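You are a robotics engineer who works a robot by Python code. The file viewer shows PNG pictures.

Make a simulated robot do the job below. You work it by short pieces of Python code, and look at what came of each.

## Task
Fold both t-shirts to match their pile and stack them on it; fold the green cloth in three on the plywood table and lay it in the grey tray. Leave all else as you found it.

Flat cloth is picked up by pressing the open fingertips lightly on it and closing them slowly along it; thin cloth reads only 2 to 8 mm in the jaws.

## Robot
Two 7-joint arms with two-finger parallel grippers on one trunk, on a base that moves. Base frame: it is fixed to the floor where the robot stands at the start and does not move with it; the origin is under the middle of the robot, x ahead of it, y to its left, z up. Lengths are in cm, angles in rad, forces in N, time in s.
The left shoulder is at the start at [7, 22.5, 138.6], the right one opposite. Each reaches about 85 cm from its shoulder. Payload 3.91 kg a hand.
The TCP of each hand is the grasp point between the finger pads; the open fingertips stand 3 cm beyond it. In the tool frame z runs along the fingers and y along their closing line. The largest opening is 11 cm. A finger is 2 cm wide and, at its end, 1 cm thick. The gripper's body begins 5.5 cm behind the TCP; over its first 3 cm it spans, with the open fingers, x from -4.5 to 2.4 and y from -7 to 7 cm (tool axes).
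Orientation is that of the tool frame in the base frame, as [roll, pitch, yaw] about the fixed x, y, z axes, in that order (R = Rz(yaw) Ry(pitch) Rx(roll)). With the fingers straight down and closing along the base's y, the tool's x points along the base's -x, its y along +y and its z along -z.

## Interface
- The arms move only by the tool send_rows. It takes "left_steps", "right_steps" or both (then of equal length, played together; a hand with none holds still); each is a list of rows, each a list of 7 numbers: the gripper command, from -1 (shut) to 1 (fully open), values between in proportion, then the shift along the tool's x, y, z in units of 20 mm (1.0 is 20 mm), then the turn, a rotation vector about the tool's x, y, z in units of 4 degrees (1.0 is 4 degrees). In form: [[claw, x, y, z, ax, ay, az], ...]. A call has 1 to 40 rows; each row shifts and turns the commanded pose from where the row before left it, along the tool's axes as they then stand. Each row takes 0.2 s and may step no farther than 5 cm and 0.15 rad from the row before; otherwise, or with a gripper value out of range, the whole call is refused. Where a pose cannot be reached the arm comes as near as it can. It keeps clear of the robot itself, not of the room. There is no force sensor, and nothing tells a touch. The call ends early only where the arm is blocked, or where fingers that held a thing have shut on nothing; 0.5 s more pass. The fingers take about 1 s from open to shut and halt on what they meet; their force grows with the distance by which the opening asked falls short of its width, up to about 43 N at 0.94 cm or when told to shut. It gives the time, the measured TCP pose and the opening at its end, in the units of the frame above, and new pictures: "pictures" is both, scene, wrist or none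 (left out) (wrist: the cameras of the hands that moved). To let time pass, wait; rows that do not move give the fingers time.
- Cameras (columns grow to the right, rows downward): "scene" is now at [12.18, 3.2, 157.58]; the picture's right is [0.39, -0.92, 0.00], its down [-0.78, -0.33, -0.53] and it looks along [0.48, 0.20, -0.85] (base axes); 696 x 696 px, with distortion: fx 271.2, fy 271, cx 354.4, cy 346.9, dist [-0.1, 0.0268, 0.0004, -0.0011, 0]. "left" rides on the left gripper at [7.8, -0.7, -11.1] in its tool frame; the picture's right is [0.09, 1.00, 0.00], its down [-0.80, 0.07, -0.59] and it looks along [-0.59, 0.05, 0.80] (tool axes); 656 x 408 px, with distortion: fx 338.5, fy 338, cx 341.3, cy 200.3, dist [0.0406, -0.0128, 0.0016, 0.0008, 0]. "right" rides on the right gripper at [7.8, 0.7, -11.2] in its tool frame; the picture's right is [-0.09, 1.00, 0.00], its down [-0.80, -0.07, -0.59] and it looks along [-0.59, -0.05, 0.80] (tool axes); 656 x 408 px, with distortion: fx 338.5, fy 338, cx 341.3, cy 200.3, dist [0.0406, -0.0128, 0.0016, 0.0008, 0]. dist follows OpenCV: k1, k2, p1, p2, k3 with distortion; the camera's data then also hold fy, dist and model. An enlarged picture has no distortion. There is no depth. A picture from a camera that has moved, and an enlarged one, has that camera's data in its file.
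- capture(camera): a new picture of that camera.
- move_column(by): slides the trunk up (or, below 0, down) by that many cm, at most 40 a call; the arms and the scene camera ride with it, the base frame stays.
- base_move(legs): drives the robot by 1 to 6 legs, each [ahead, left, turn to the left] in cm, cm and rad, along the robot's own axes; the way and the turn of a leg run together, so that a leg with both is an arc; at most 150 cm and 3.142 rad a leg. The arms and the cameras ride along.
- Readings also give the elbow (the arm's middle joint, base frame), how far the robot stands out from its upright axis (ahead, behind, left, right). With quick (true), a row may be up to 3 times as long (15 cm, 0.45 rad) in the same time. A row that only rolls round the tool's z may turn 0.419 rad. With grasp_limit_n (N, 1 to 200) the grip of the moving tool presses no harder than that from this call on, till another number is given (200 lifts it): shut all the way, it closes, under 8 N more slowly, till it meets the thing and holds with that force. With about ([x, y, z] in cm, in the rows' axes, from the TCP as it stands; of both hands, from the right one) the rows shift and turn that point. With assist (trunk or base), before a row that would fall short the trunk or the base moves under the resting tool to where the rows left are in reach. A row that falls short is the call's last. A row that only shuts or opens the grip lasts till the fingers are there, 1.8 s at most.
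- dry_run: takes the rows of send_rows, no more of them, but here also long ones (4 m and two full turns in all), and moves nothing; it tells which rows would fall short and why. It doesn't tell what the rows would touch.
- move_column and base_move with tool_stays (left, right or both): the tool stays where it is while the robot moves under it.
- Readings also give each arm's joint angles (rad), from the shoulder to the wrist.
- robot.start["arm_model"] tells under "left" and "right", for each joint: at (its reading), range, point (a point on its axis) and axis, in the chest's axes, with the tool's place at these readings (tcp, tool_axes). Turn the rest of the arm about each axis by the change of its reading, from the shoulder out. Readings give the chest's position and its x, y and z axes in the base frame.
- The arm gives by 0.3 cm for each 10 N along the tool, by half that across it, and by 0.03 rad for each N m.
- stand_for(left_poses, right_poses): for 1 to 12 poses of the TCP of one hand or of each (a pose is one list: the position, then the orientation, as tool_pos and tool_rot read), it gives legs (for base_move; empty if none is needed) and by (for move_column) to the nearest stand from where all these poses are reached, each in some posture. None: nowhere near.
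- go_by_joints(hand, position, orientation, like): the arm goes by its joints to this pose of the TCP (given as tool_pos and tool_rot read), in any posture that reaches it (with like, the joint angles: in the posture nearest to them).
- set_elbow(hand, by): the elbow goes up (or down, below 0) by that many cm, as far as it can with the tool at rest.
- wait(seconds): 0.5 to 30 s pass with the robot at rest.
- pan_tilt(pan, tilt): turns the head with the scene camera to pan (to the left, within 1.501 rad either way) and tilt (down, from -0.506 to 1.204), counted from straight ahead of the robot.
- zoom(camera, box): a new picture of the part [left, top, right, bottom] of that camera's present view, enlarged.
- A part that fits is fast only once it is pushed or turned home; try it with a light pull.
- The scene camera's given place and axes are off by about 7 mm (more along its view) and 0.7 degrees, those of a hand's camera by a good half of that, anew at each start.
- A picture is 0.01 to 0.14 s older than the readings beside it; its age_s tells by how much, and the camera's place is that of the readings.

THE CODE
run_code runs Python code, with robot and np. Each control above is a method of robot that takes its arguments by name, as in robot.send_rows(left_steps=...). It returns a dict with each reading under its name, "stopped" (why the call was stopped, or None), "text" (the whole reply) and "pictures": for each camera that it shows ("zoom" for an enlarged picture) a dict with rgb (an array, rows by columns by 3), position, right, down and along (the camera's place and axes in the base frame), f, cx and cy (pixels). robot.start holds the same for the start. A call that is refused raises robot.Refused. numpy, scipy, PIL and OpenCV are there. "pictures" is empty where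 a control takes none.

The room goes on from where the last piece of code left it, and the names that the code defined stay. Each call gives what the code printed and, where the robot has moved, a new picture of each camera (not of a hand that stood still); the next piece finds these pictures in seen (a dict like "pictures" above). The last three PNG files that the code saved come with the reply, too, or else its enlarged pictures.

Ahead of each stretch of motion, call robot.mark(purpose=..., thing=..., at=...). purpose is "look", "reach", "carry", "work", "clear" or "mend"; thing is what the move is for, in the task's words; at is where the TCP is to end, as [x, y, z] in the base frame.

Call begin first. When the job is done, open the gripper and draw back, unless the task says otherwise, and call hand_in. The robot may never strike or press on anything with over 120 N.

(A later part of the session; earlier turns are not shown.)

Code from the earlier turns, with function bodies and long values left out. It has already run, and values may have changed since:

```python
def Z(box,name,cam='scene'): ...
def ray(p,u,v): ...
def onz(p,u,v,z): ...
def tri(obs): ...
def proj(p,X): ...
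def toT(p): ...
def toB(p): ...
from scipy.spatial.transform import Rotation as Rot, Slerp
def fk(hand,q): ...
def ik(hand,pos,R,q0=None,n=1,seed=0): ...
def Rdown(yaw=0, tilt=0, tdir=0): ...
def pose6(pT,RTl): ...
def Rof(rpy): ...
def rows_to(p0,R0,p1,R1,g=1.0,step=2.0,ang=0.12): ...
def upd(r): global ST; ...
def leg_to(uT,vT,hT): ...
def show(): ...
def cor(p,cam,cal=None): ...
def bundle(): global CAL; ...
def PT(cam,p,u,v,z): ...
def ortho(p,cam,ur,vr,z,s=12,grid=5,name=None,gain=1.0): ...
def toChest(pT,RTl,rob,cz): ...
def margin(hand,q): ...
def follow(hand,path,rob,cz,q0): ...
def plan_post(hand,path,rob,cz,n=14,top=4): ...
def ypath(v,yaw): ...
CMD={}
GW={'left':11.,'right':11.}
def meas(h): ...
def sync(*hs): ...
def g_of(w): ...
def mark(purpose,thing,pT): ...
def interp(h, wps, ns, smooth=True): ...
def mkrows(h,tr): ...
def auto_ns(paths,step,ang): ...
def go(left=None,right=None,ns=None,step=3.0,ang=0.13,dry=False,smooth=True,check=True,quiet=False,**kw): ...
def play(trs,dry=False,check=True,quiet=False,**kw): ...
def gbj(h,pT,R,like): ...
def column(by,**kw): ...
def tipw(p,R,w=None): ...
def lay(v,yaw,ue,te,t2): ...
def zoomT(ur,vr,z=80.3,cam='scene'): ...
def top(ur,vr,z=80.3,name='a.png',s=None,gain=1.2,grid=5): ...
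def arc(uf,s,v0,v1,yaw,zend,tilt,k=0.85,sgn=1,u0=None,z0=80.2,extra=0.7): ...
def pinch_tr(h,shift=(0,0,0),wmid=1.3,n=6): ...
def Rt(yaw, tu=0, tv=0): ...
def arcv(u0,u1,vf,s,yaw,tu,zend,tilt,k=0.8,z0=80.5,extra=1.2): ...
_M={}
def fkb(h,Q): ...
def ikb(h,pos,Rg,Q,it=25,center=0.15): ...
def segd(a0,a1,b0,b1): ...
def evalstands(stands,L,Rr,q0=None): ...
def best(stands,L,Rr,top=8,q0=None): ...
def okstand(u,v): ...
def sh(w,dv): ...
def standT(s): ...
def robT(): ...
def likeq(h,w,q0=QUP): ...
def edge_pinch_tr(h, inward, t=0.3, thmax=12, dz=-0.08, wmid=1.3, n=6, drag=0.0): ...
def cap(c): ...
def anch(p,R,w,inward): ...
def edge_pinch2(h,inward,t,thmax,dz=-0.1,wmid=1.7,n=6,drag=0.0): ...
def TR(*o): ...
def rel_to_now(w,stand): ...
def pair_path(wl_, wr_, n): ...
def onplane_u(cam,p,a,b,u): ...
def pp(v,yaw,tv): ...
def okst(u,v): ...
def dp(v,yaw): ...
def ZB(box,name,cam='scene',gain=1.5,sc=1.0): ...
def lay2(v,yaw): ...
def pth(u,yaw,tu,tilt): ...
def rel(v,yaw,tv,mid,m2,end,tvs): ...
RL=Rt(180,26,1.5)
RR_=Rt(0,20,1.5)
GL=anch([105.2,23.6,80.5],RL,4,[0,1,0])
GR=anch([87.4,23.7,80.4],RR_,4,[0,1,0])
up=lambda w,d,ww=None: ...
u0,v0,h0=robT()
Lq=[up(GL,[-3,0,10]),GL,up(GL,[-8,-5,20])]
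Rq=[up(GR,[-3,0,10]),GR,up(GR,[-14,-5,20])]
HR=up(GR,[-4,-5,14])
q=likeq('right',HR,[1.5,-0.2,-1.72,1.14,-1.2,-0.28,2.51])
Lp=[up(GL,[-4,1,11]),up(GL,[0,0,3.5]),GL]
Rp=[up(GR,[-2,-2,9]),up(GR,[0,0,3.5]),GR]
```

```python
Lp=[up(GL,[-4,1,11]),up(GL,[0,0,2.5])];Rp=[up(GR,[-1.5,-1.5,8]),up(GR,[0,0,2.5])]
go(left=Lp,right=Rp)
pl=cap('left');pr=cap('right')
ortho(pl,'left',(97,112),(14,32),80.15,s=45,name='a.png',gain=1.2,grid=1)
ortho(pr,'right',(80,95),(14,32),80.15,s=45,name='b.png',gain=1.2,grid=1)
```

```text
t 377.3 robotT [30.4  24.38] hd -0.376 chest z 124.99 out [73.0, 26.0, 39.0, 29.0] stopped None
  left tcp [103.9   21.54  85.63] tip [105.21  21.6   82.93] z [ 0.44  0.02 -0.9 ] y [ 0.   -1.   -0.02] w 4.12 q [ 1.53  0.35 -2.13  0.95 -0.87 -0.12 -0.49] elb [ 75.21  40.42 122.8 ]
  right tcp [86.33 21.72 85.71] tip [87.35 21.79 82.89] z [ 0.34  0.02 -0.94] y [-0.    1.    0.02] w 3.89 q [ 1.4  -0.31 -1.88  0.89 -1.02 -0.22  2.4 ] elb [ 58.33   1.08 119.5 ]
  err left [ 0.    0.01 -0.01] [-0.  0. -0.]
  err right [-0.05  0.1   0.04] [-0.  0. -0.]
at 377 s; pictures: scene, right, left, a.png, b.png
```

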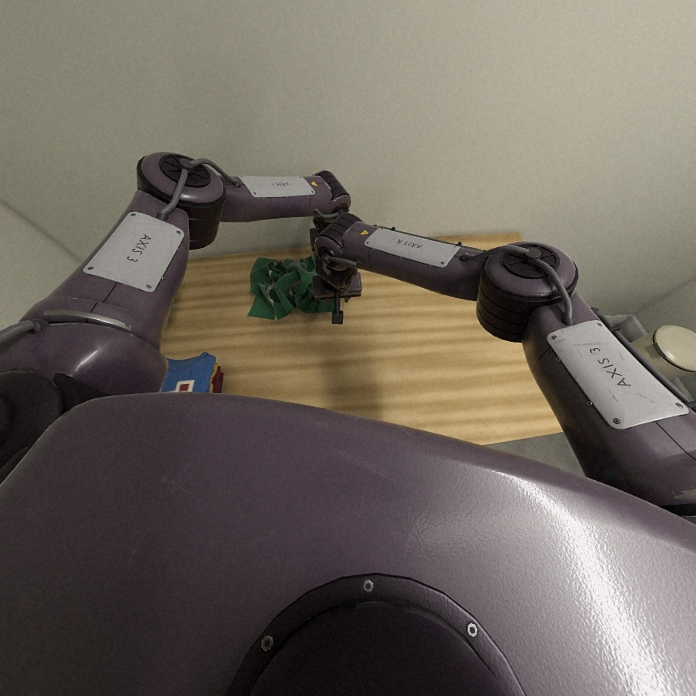

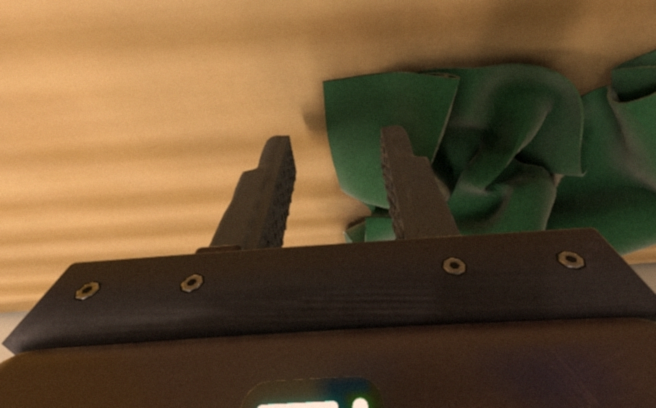

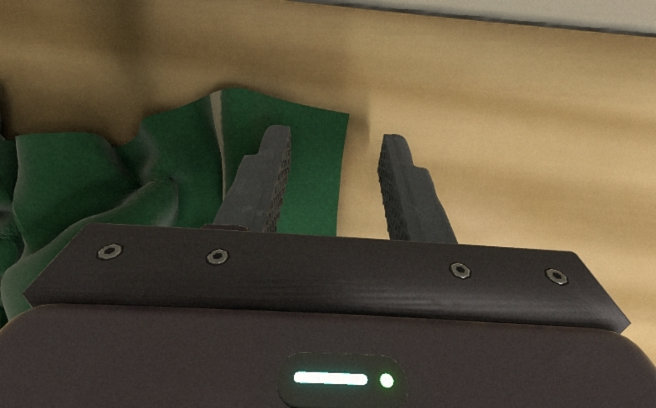

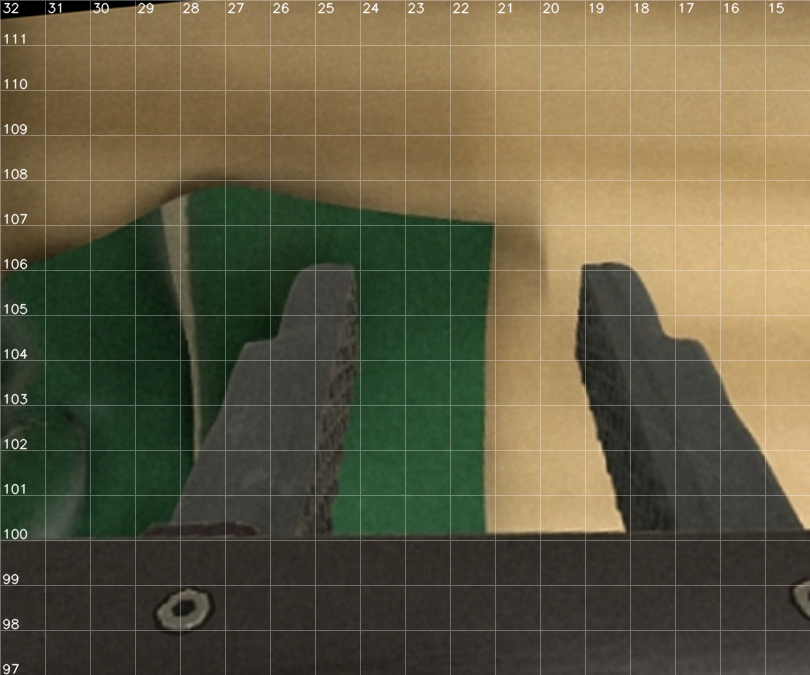

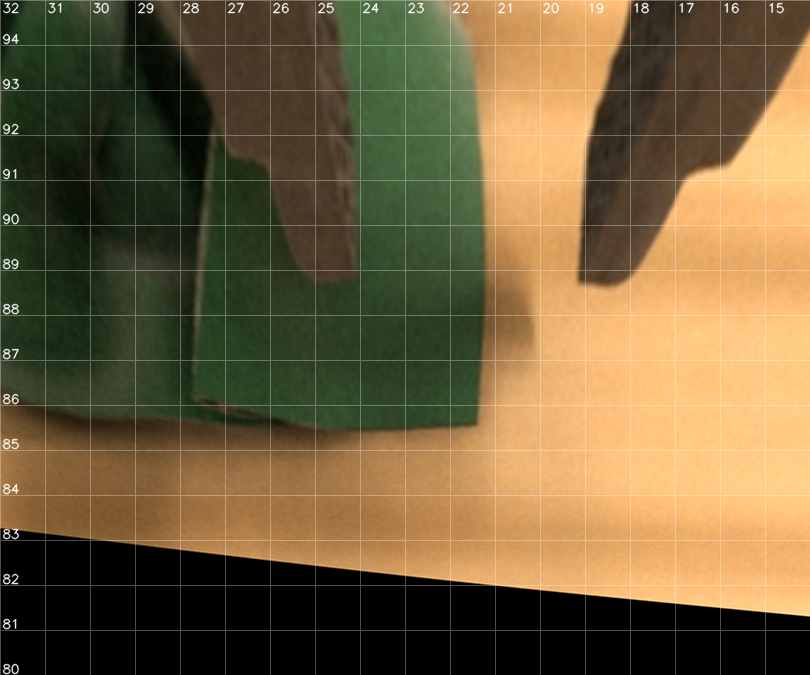

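```python
GL=anch([105.4,23.45,80.38],RL,4,[0,1,0]);GR=anch([87.2,23.45,80.28],RR_,4,[0,1,0])
go(left=[up(GL,[0,0,.8]),GL],right=[up(GR,[0,0,.8]),GR],ns=[2,2])
```

```text
t 378.5 robotT [30.4  24.38] hd -0.376 chest z 125.01 out [73.0, 26.0, 38.0, 29.0] stopped None
  left tcp [104.13  21.34  83.21] tip [105.45  21.42  80.52] z [ 0.44  0.02 -0.9 ] y [ 0.   -1.   -0.02] w 4.12 q [ 1.47  0.3  -2.14  0.85 -0.83 -0.11 -0.52] elb [ 74.89  39.14 120.9 ]
  right tcp [86.19 21.39 83.26] tip [87.21 21.46 80.44] z [ 0.34  0.02 -0.94] y [-0.    1.    0.03] w 3.89 q [ 1.34 -0.32 -1.91  0.84 -0.97 -0.23  2.36] elb [ 57.95   1.46 118.  ]
  err left [ 0.04 -0.03  0.19] [-0. -0. -0.]
  err right [0.01 0.02 0.21] [-0.  0. -0.]
at 379 s; pictures: scene, right, left
```

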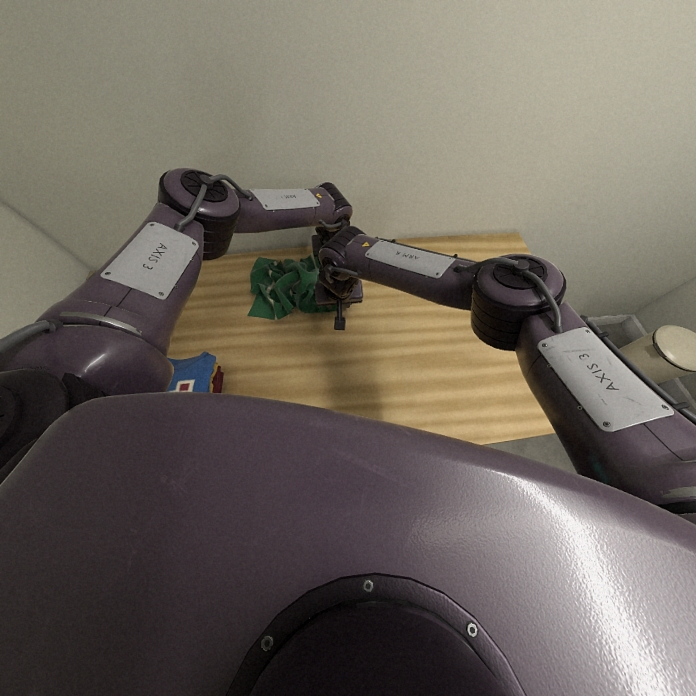

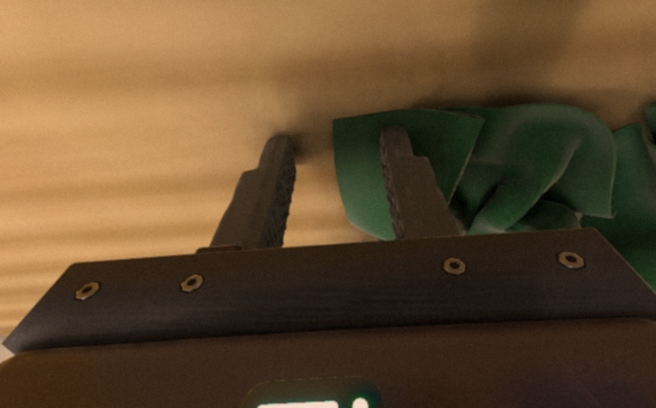

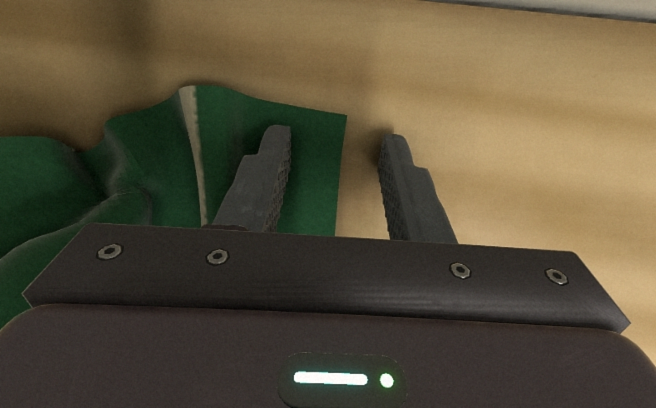

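```python
def edge_pinch3(h,inward,t=0.1,thmax=4,dz=0.0,wmid=1.3,n=7,drag=0.0,wend=0.3):
    p,R=CMD[h];w0=GW[h];d=np.array(inward,float);y=R[:,1]*np.sign(R[:,1]@d);th0=np.arcsin(y[2])
    anchor=p+3*R[:,2]+y*w0/2+[0,0,dz];ax=np.cross([0,0,-1],d)
    ws=list(np.linspace(w0,wmid,n+1)[1:])+[0,0,0,0];real=[w0]+list(np.linspace(w0,wmid,n+1)[1:])+[(wmid+wend)/2,wend,wend];out=[]
    for w,wr in zip(ws,real):
        th=min(np.arcsin(min(1,t/wr)),np.radians(thmax))-th0;Q=Rot.from_rotvec(ax*th).as_matrix();Rn=Q@R
        out.append((anchor-d*drag*(w0-wr)/(w0-wend)-Q@y*wr/2-3*Rn[:,2],Rn,w))
    return out
mark('work','green cloth',[104,23.2,83.2])
play({'left':edge_pinch3('left',[0,1,0],dz=0.03,drag=0.3),'right':edge_pinch3('right',[0,1,0],dz=0.04,drag=0.3)})
```

```text
t 381.2 robotT [30.4  24.38] hd -0.376 chest z 125.03 out [73.0, 26.0, 39.0, 29.0] stopped None
  left tcp [104.14  22.63  83.26] tip [105.46  22.81  80.57] z [ 0.44  0.06 -0.9 ] y [ 0.01 -1.   -0.06] w 0.23 q [ 1.45  0.33 -2.1   0.86 -0.87 -0.16 -0.56] elb [ 74.94  39.77 120.7 ]
  right tcp [86.22 22.74 83.29] tip [87.26 22.95 80.48] z [ 0.34  0.07 -0.94] y [-0.01  1.    0.07] w 0.45 q [ 1.33 -0.32 -1.89  0.84 -0.94 -0.22  2.35] elb [ 57.86   1.5  117.7 ]
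  err left [ 0.05 -0.17  0.17] [-0.01 -0.    0.  ]
  err right [ 0.05 -0.06  0.17] [-0.   -0.    0.01]
at 381 s; pictures: scene, right, left
```

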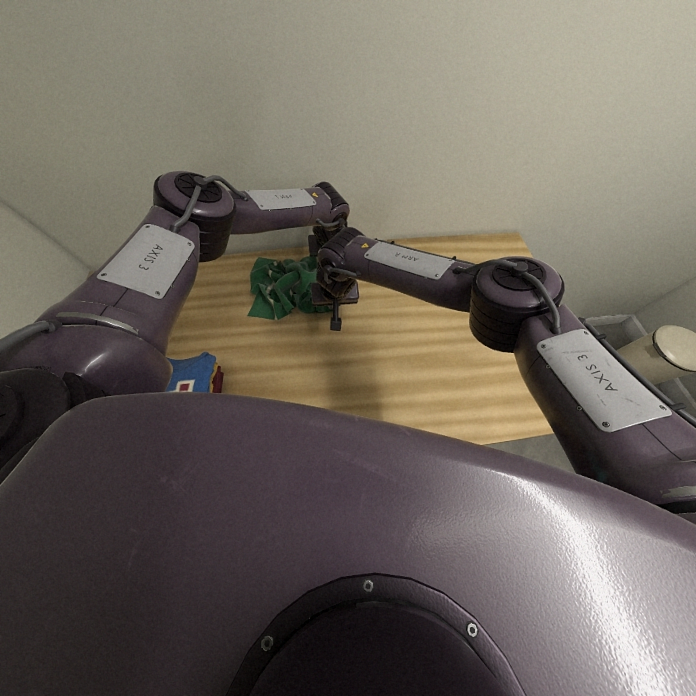

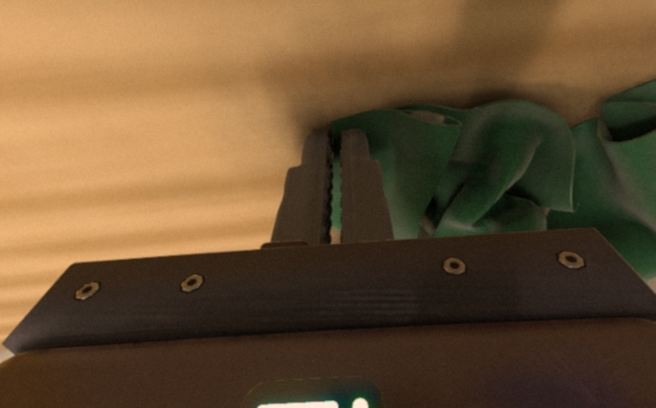

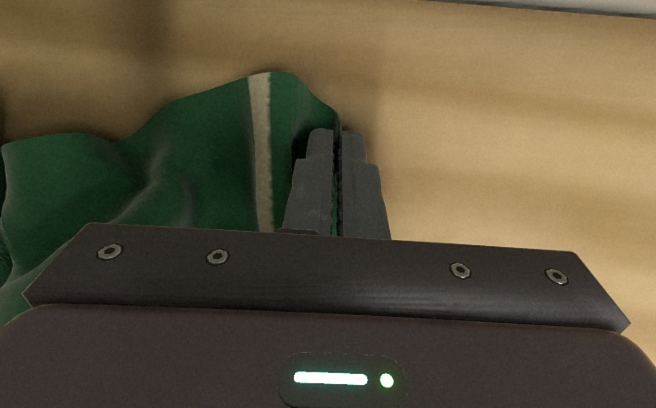

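```python
mark('work','green cloth',[98,18,100])
L=[tipw([105,22.6,83],Rt(180,26,4)),tipw([99,17,97],Rt(180,22,8))]
R=[tipw([86.5,22.7,83],Rt(0,20,4)),tipw([76.5,17,97],Rt(0,20,8))]
t=go(left=L,right=R,ns=[3,7],dry=True)
if 'fall short' not in t: go(left=L,right=R,ns=[3,7])
```

```text
10 rows: every row is in reach
STOPPED stopped in row 4 (right hand): the held thing left the tool; the commanded pose is now the measured one
t 382.5 robotT [30.4  24.38] hd -0.376 chest z 125.02 out [73.0, 26.0, 39.0, 29.0] stopped stopped in row 4 (right hand): the held thing left the tool; the commanded pose is now the measured one
  left tcp [103.54  22.16  86.41] tip [104.82  22.38  83.71] z [ 0.43  0.07 -0.9 ] y [ 0.02 -1.   -0.07] w 0.23 q [ 1.52  0.35 -2.07  0.94 -0.96 -0.17 -0.53] elb [ 75.21  40.42 122.6 ]
  right tcp [85.16 22.38 86.66] tip [86.18 22.59 83.85] z [ 0.34  0.07 -0.94] y [-0.01  1.    0.07] w 0.0 q [ 1.39 -0.24 -1.82  1.   -1.02 -0.26  2.41] elb [ 58.25  -0.94 119.5 ]
at 383 s; pictures: scene, right, left
```

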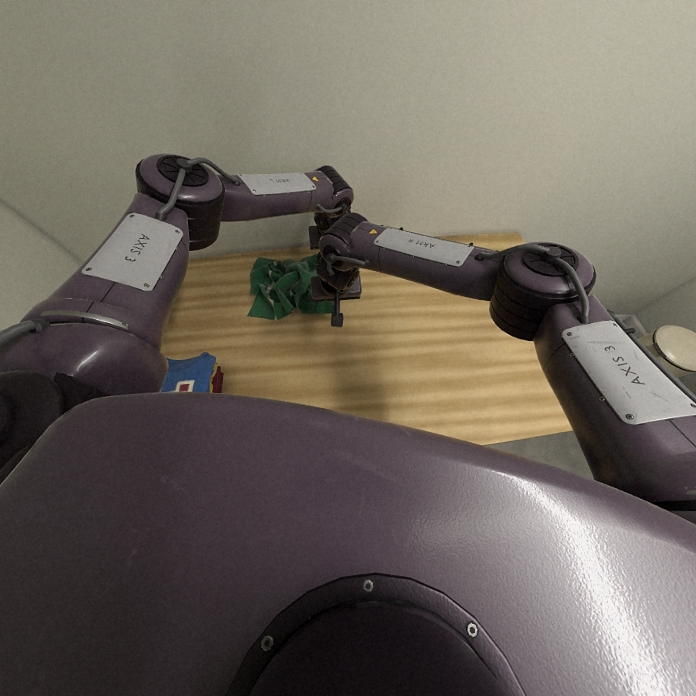

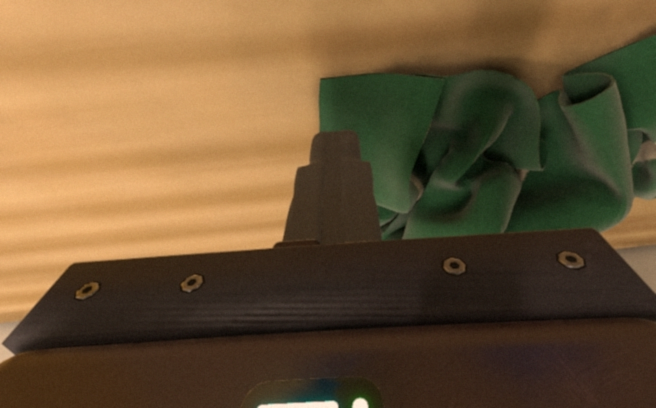

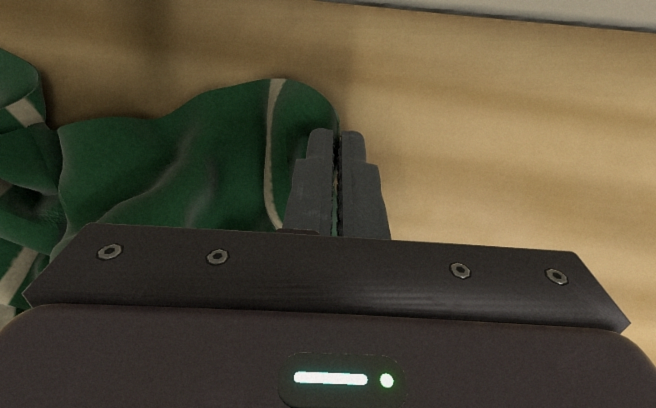

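```python
zl=ZB([240,50,440,200],'a.png','left',2.0,1.3)
pr=cap('right');ortho(pr,'right',(80,95),(14,32),80.15,s=45,name='b.png',gain=1.5,grid=1)
zz=ZB([270,245,360,335],'c.png','scene',1.6)
```

```text
at 383 s; pictures: a.png, b.png, c.png
```

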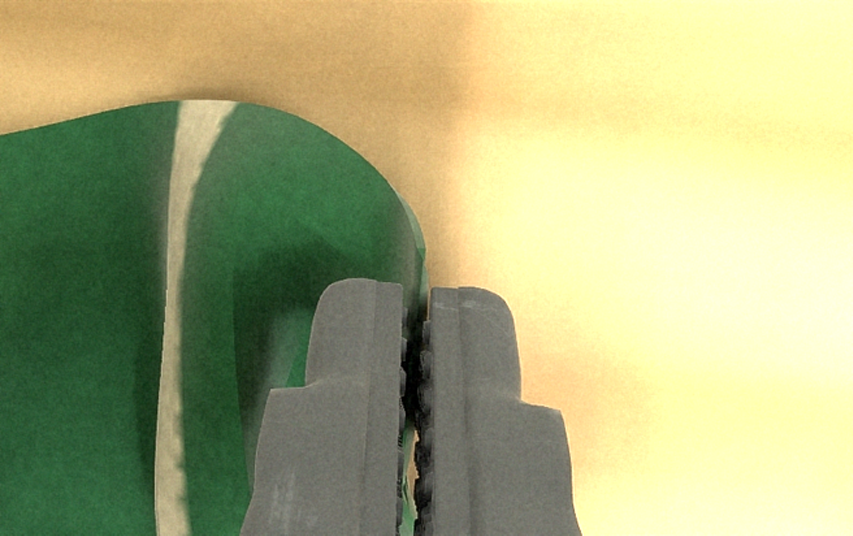

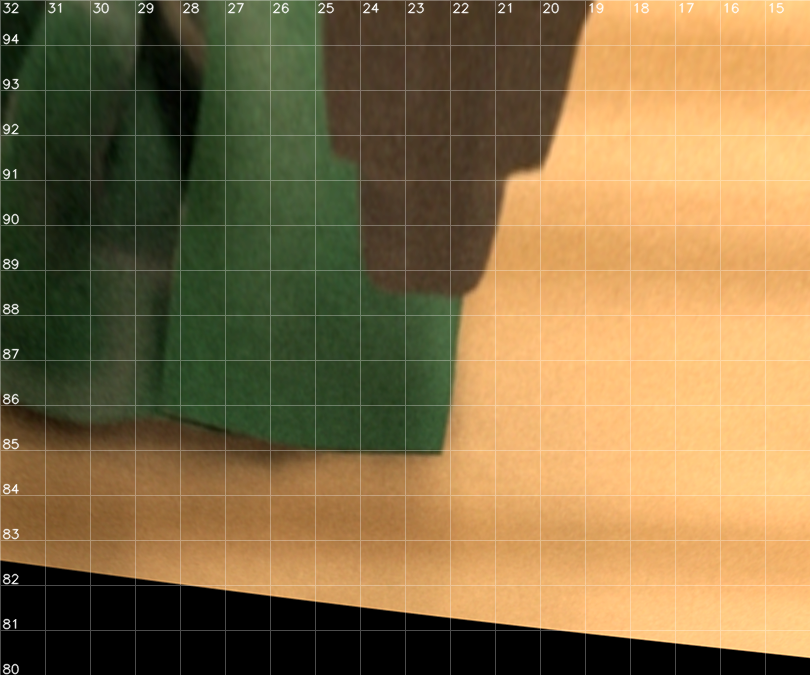

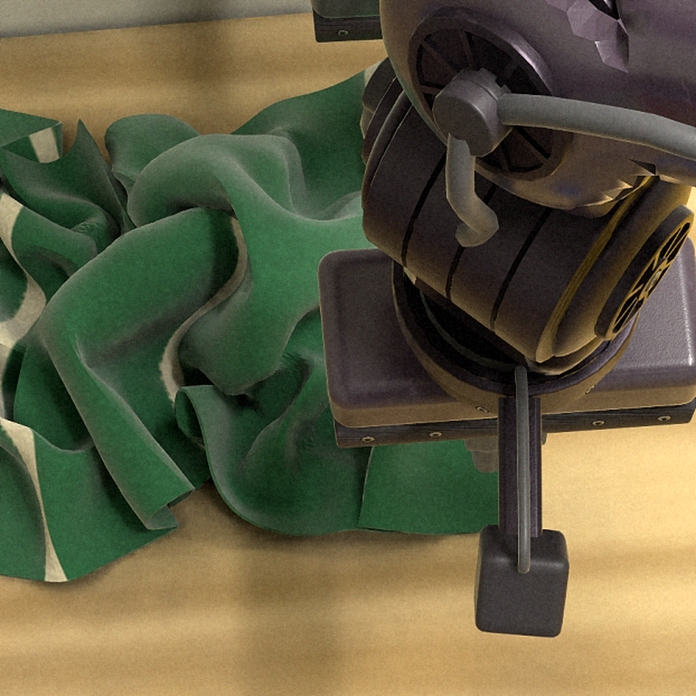

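```python
print(GW)
for tl in (8,11,14):
    RR_=Rt(0,tl,2);GR=anch([86.8,25.3,80.05+np.sin(np.radians(tl))],RR_,5,[0,1,0])
    Rp=[up(GR,[0,0,3]),up(GR,[0,0,.8]),GR];print(tl);t=go(right=Rp,ns=[5,2,2],dry=True)
    print(go(right=Rp+[anch([86.8,25.3,80.05+np.sin(np.radians(tl))],Rt(0,tl,4),0.3,[0,1,0])],ns=[5,2,2,4],dry=True)[:0])
```

```text
{'left': 0.0, 'right': 0.0}
8
9 rows: right hand would fall short: row 6, 7, 8 (row 6: the arm would meet the robot's body; short by 1.0 cm and 0.0 rad; no clear posture reaches the last pose from here; it does with the base 10.0 cm ahead and 0.0 to the left; it does with the tool turned by [0.244, -0.105, 0.017] rad about the base axes; with assist the robot looks for a place from which the rows are in reach)
13 rows: right hand would fall short: row 6, 7, 8, 12, 13 (row 6: the arm would meet the robot's body; short by 1.0 cm and 0.0 rad; no clear posture reaches the last pose from here; it does with the base 7.1 cm ahead and 7.1 to the left; it does with the tool turned by [0.244, -0.105, 0.017] rad about the base axes; with assist the robot looks for a place from which the rows are in reach)

11
9 rows: right hand would fall short: row 6, 7, 8 (row 6: the arm would meet the robot's body; short by 0.9 cm and 0.0 rad; no clear posture reaches the last pose from here; it does with the base 10.0 cm ahead and 0.0 to the left; it does with the tool turned by [0.244, 0.105, 0.052] rad about the base axes; with assist the robot looks for a place from which the rows are in reach)
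13 rows: right hand would fall short: row 6, 7, 8, 11, 12, 13 (row 6: the arm would meet the robot's body; short by 0.9 cm and 0.0 rad; no clear posture reaches the last pose from here; it does with the base 7.1 cm ahead and 7.1 to the left; it does with the tool turned by [0.244, -0.105, 0.017] rad about the base axes; with assist the robot looks for a place from which the rows are in reach)

14
9 rows: right hand would fall short: row 6, 7, 8 (row 6: the arm would meet the robot's body; short by 0.9 cm and 0.0 rad; the last pose is in reach with the trunk moved by -10.0 cm; with assist the robot looks for a place from which the rows are in reach)
13 rows: right hand would fall short: row 6, 7, 8, 11, 12, 13 (row 6: the arm would meet the robot's body; short by 0.9 cm and 0.0 rad; no clear posture reaches the last pose from here; it does with the base 10.0 cm ahead and 0.0 to the left; it does with the tool turned by [0.227, 0.087, 0.07] rad about the base axes; with assist the robot looks for a place from which the rows are in reach)
at 383 s; pictures: scene
```

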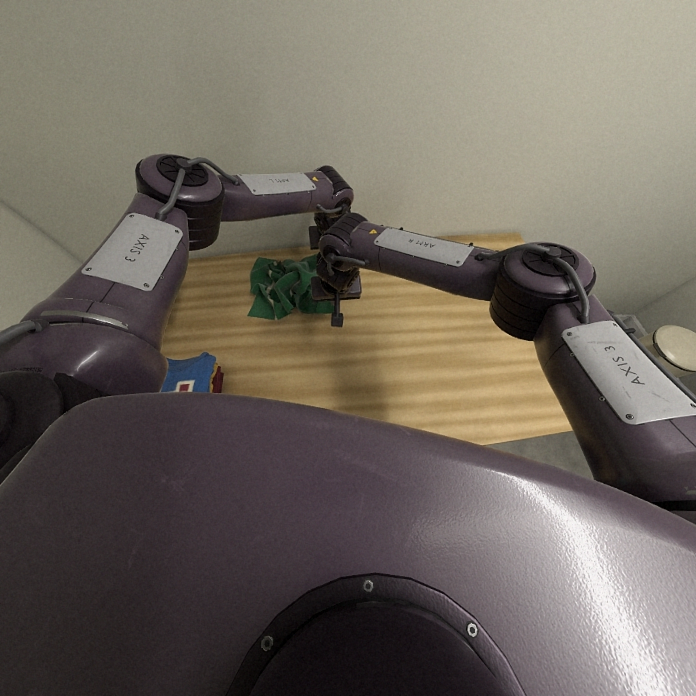

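```python
mark('mend','green cloth',[86,24.5,83.2])
ok=False
for tl in (16,18,20):
    RR_=Rt(0,tl,2.5);zc=80.0+np.sin(np.radians(tl))
    GR=anch([87.0,25.3,zc],RR_,4.6,[0,1,0])
    Rp=[up(GR,[0,0,2.8]),up(GR,[0,0,.8]),GR]
    t=go(right=Rp+[anch([87.0,25.1,zc],Rt(0,tl,5),0.3,[0,1,0])],ns=[5,2,2,4],dry=True)
    if 'fall short' not in t: ok=True;break
if ok:
    go(right=Rp,ns=[5,2,2]);pr=cap('right');ZB([240,50,440,200],'a.png','right',2.0,1.3)
```

```text
13 rows: right hand would fall short: row 6, 7, 8, 13 (row 6: the arm would meet the robot's body; short by 0.8 cm and 0.0 rad; the last pose is in reach with the trunk moved by -10.0 cm; with assist the robot looks for a place from which the rows are in reach)
13 rows: right hand would fall short: row 13 (row 13: the arm would meet the robot's body; short by 0.7 cm and 0.017 rad; the last pose is in reach with the trunk moved by -5.0 cm; with assist the robot looks for a place from which the rows are in reach)
13 rows: every row is in reach
t 384.7 robotT [30.4  24.38] hd -0.376 chest z 125.04 out [73.0, 26.0, 39.0, 29.0] stopped None
  left tcp [103.48  22.16  86.49] tip [104.77  22.38  83.79] z [ 0.43  0.07 -0.9 ] y [ 0.02 -1.   -0.07] w 0.23 q [ 1.52  0.35 -2.06  0.94 -0.96 -0.18 -0.53] elb [ 75.21  40.42 122.7 ]
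  right tcp [86.01 22.92 83.3 ] tip [87.03 23.07 80.49] z [ 0.34  0.05 -0.94] y [-0.01  1.    0.05] w 4.54 q [ 1.32 -0.33 -1.87  0.83 -0.96 -0.25  2.34] elb [ 57.88   1.81 117.5 ]
  err right [0.01 0.04 0.24] [ 0.01 -0.    0.  ]
at 385 s; pictures: scene, right, a.png
```

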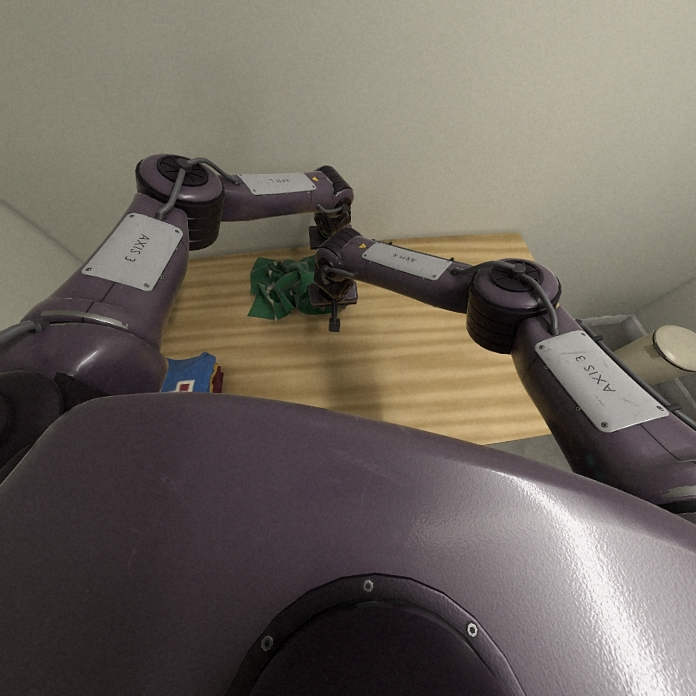

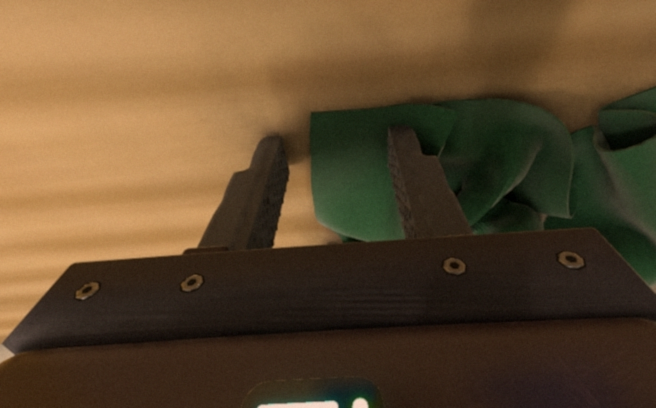

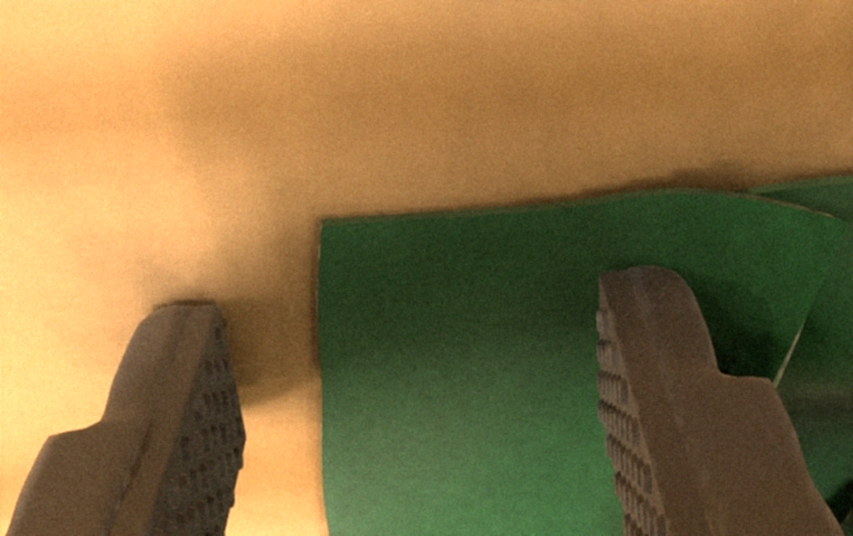

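```python
play({'right':edge_pinch3('right',[0,1,0],t=0.19,thmax=4.5,dz=0.0,drag=0.5,n=8)})
pr=cap('right');ZB([240,50,440,200],'a.png','right',2.0,1.3)
```

```text
t 388.4 robotT [30.4  24.38] hd -0.376 chest z 125.03 out [73.0, 26.0, 39.0, 29.0] stopped None
  left tcp [103.49  22.13  86.44] tip [104.78  22.35  83.74] z [ 0.43  0.07 -0.9 ] y [ 0.02 -1.   -0.07] w 0.23 q [ 1.52  0.35 -2.07  0.94 -0.95 -0.17 -0.53] elb [ 75.21  40.42 122.6 ]
  right tcp [86.02 24.35 83.37] tip [87.06 24.59 80.57] z [ 0.35  0.08 -0.93] y [-0.01  1.    0.08] w 0.21 q [ 0.92 -0.28 -1.16  0.82 -0.92 -0.89  1.68] elb [ 53.85   1.77 108.5 ]
  err right [ 0.05 -0.07  0.23] [ 0.   -0.01  0.  ]
at 388 s; pictures: scene, right, a.png
```

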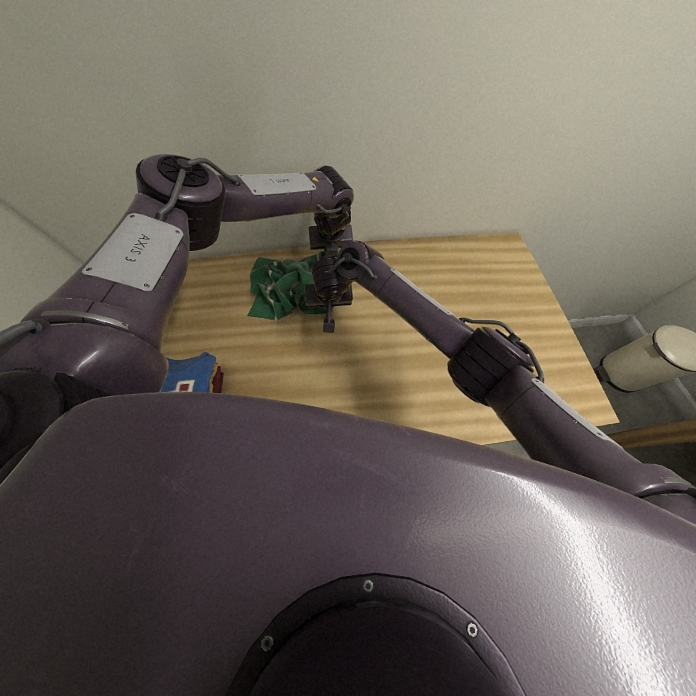

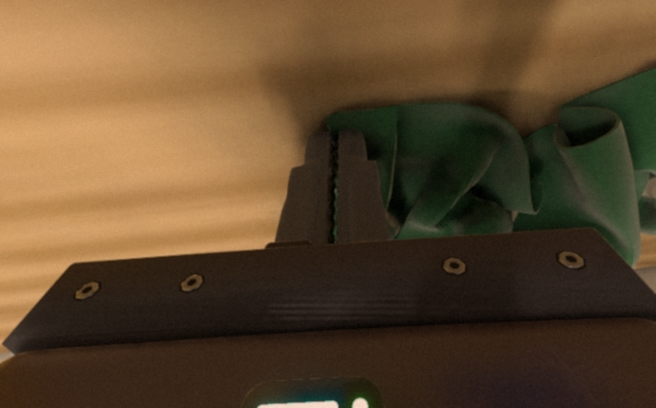

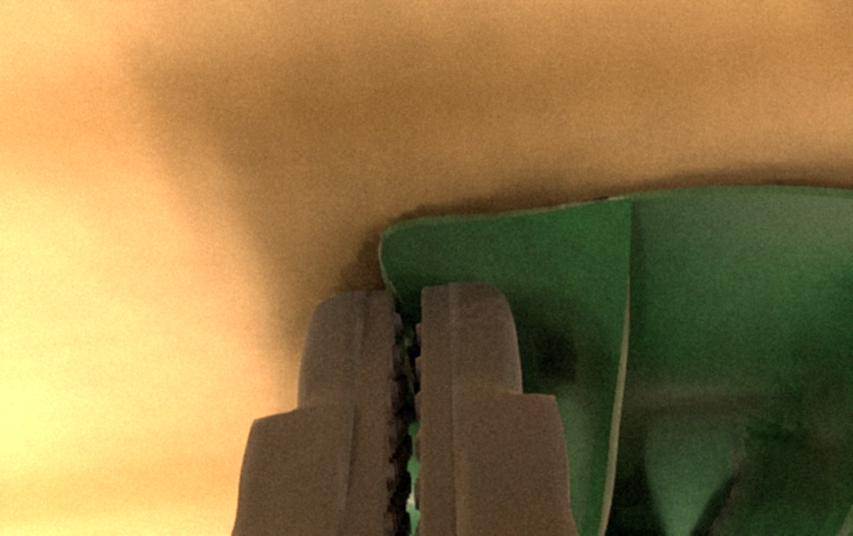

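```python
mark('work','green cloth',[98,16,103])
L=[tipw([104.2,22.0,85.5],Rt(180,26,5)),tipw([98,16,100],Rt(180,22,8))]
R=[tipw([86.5,24,83.5],Rt(0,20,5)),tipw([75.5,16,100],Rt(0,20,8))]
t=go(left=L,right=R,ns=[3,8],dry=True)
if 'fall short' not in t: go(left=L,right=R,ns=[3,8])
```

```text
11 rows: every row is in reach
t 391.8 robotT [30.4  24.38] hd -0.376 chest z 125.01 out [70.0, 26.0, 36.0, 33.0] stopped None
  left tcp [ 96.71  15.62 102.82] tip [ 97.83  16.03 100.07] z [ 0.37  0.14 -0.92] y [ 0.03 -0.99 -0.14] w 0.23 q [ 1.87  0.24 -2.04  1.17 -1.34  0.01 -0.29] elb [ 73.81  37.32 133.  ]
  right tcp [ 74.4   15.54 102.82] tip [ 75.43  15.95 100.03] z [ 0.34  0.14 -0.93] y [-0.02  0.99  0.14] w 0.21 q [ 1.5   0.22 -1.4   1.8  -1.47 -0.31  2.72] elb [ 54.53 -14.24 123.3 ]
  err left [-0.17  0.02  0.07] [ 0. -0. -0.]
  err right [-0.07 -0.05  0.03] [ 0. -0. -0.]
at 392 s; pictures: scene, right, left
```

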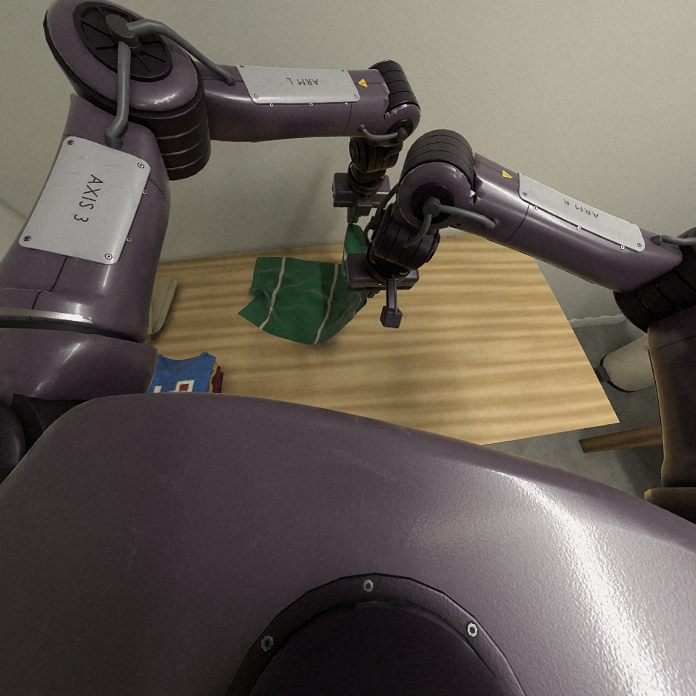

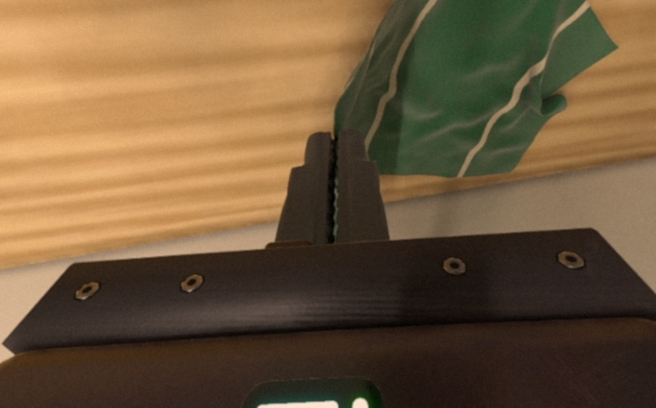

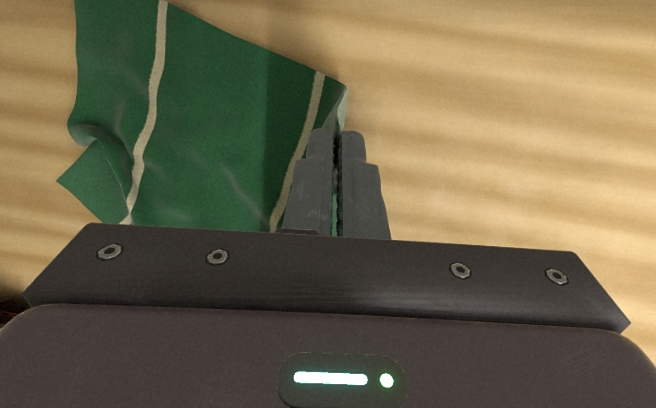

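```python
zg9=top((70,113),(8,55),80.2,gain=1.4)
pl=cap('left');pr=cap('right')
ortho(pl,'left',(70,113),(8,55),80.2,s=19,name='b.png',gain=1.2)
ortho(pr,'right',(70,113),(8,55),80.2,s=19,name='c.png',gain=1.2)
```

```text
at 392 s; pictures: a.png, b.png, c.png
```

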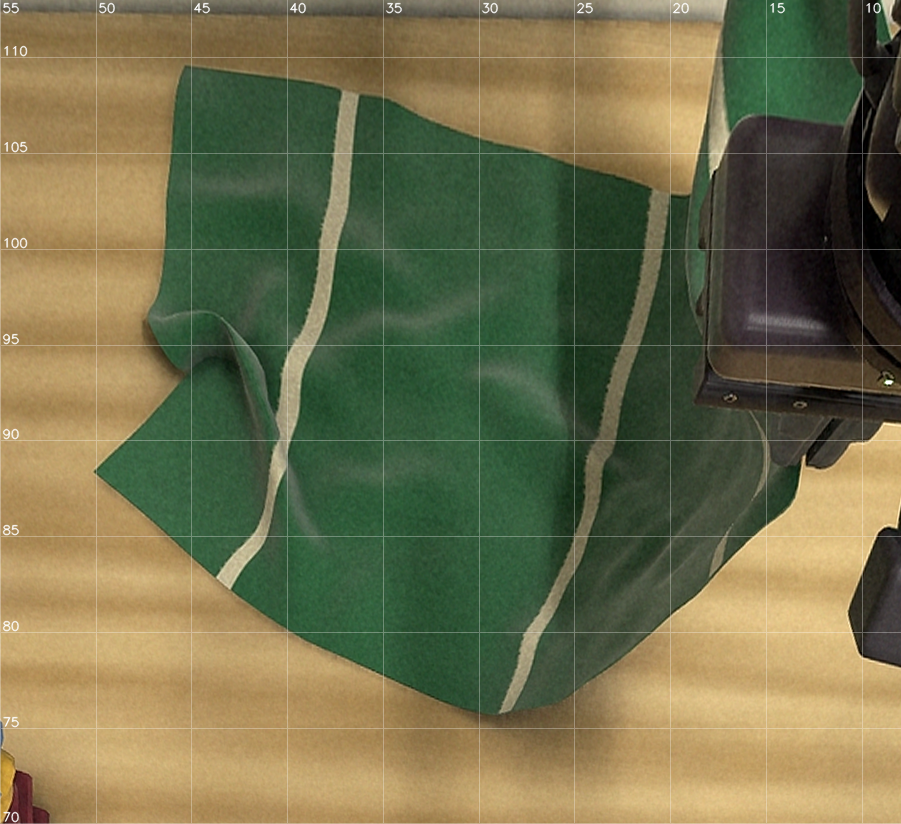

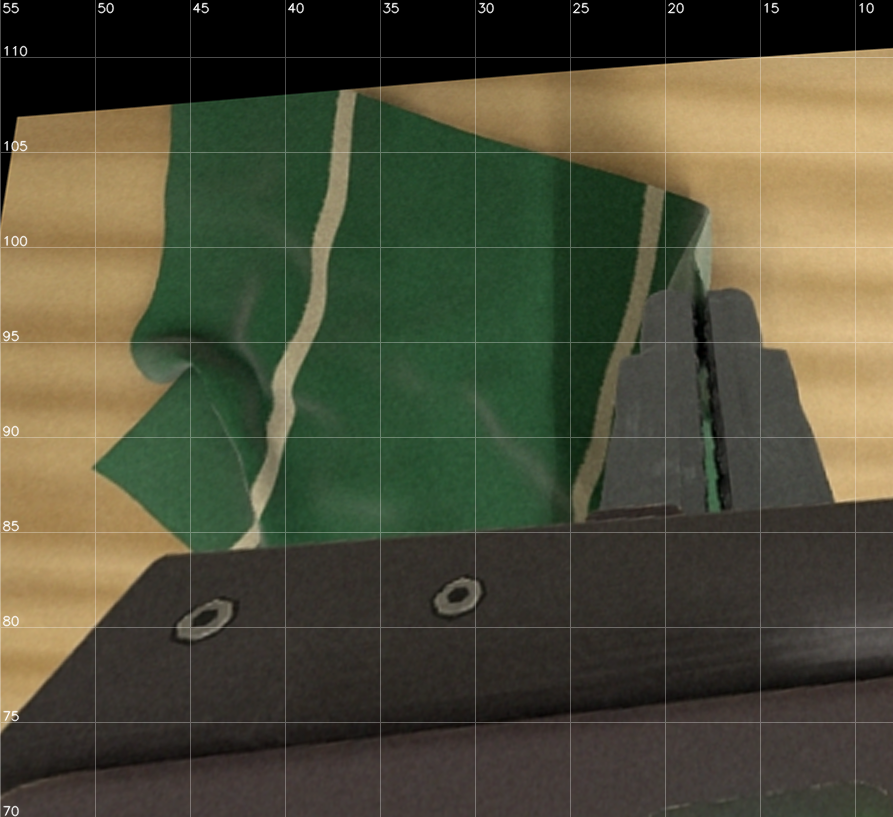

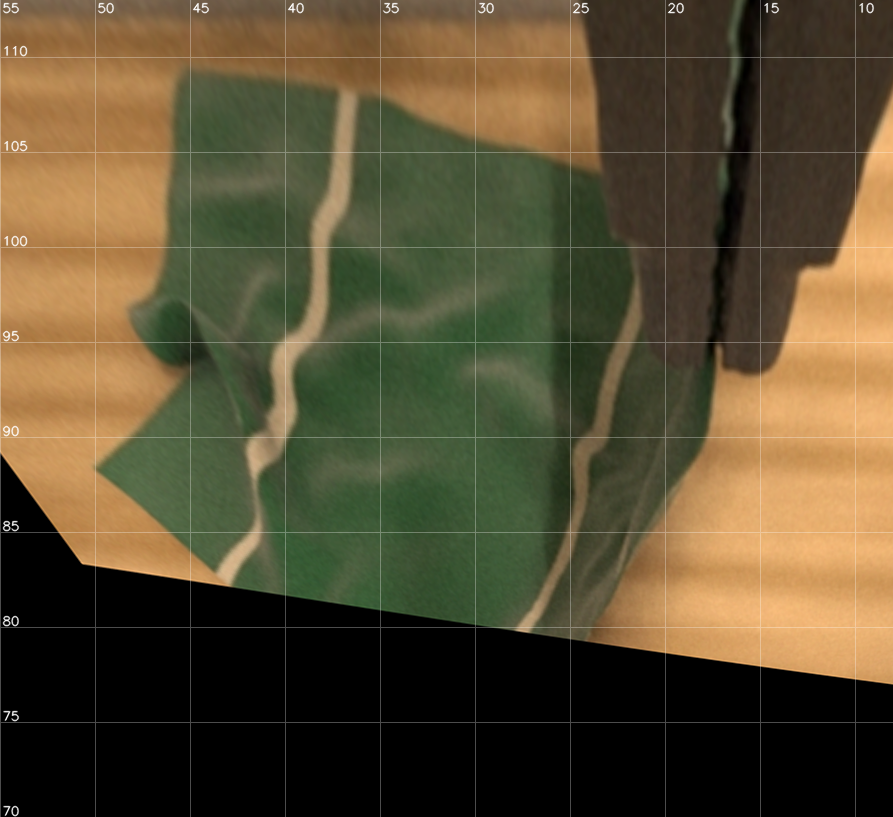

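```python
def pw(c,rot,dist,a,b,aR=None):
    Rz=Rot.from_euler('z',rot,degrees=True).as_matrix();d=Rz@np.array([dist/2,0,0]);c=np.array(c,float)
    return tipw(c+d,Rz@Rt(180,a,b)),tipw(c-d,Rz@Rt(0,a if aR is None else aR,b))
u0,v0,h0=robT();hd=np.degrees(h0)
W=[pw([87.5,17,113],10,23.6,19,2),pw([90,11,126],38,24.2,16,-18),pw([u0+69*np.cos(h0),v0+69*np.sin(h0),133.5],90+hd,24.4,13,-42)]
L=[w[0] for w in W];R=[w[1] for w in W]
mark('work','green cloth',[98,21.5,135])
t=go(left=L,right=R,dry=True)
if 'fall short' not in t: go(left=L,right=R)
```

```text
18 rows: every row is in reach
t 397.0 robotT [30.4  24.38] hd -0.376 chest z 125.05 out [70.0, 26.0, 32.0, 41.0] stopped None
  left tcp [ 96.85  10.53 135.62] tip [ 98.92  10.37 133.46] z [ 0.69 -0.05 -0.72] y [ 0.66 -0.35  0.66] w 0.21 q [ 2.45  0.1  -2.11  1.05 -1.34  0.26  0.85] elb [ 64.31  36.63 147.6 ]
  right tcp [ 87.9  -12.25 135.58] tip [ 89.98 -12.41 133.43] z [ 0.69 -0.05 -0.72] y [-0.66  0.35 -0.66] w 0.2 q [ 2.52  0.41 -2.18  1.31 -0.93  0.44  1.06] elb [ 40.83 -15.12 147.4 ]
  err left [-0.13 -0.02 -0.04] [ 0.   -0.   -0.01]
  err right [-0.12 -0.11 -0.08] [ 0. -0. -0.]
at 397 s; pictures: scene, right, left
```

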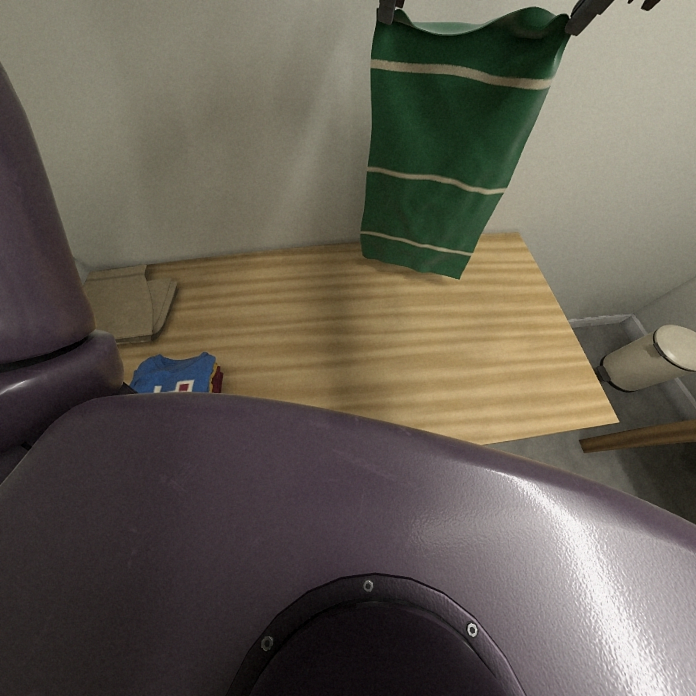

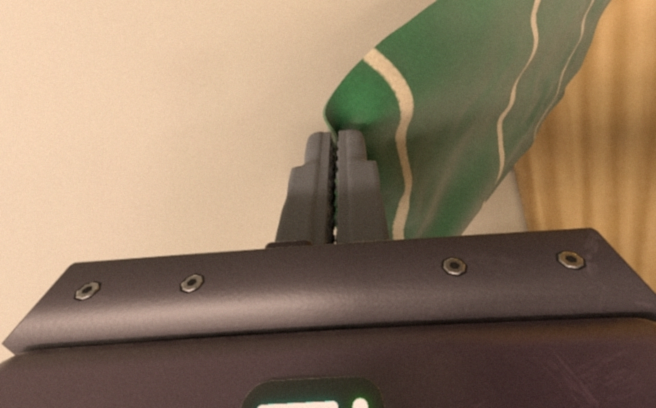

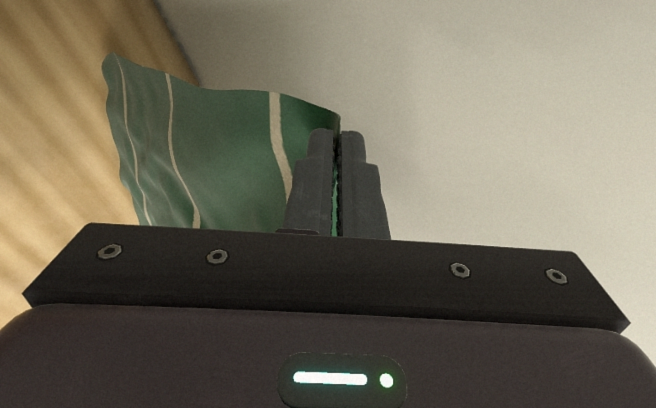

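```python
zc=ZB([320,0,620,300],'a.png','scene',1.4,1.4)
zc2=ZB([350,0,590,100],'b.png','scene',1.6,1.6)
print(zc['rgb'].shape,zc2['rgb'].shape)
```

```text
(696, 696, 3) (696, 696, 3)
at 399 s; pictures: a.png, b.png
```

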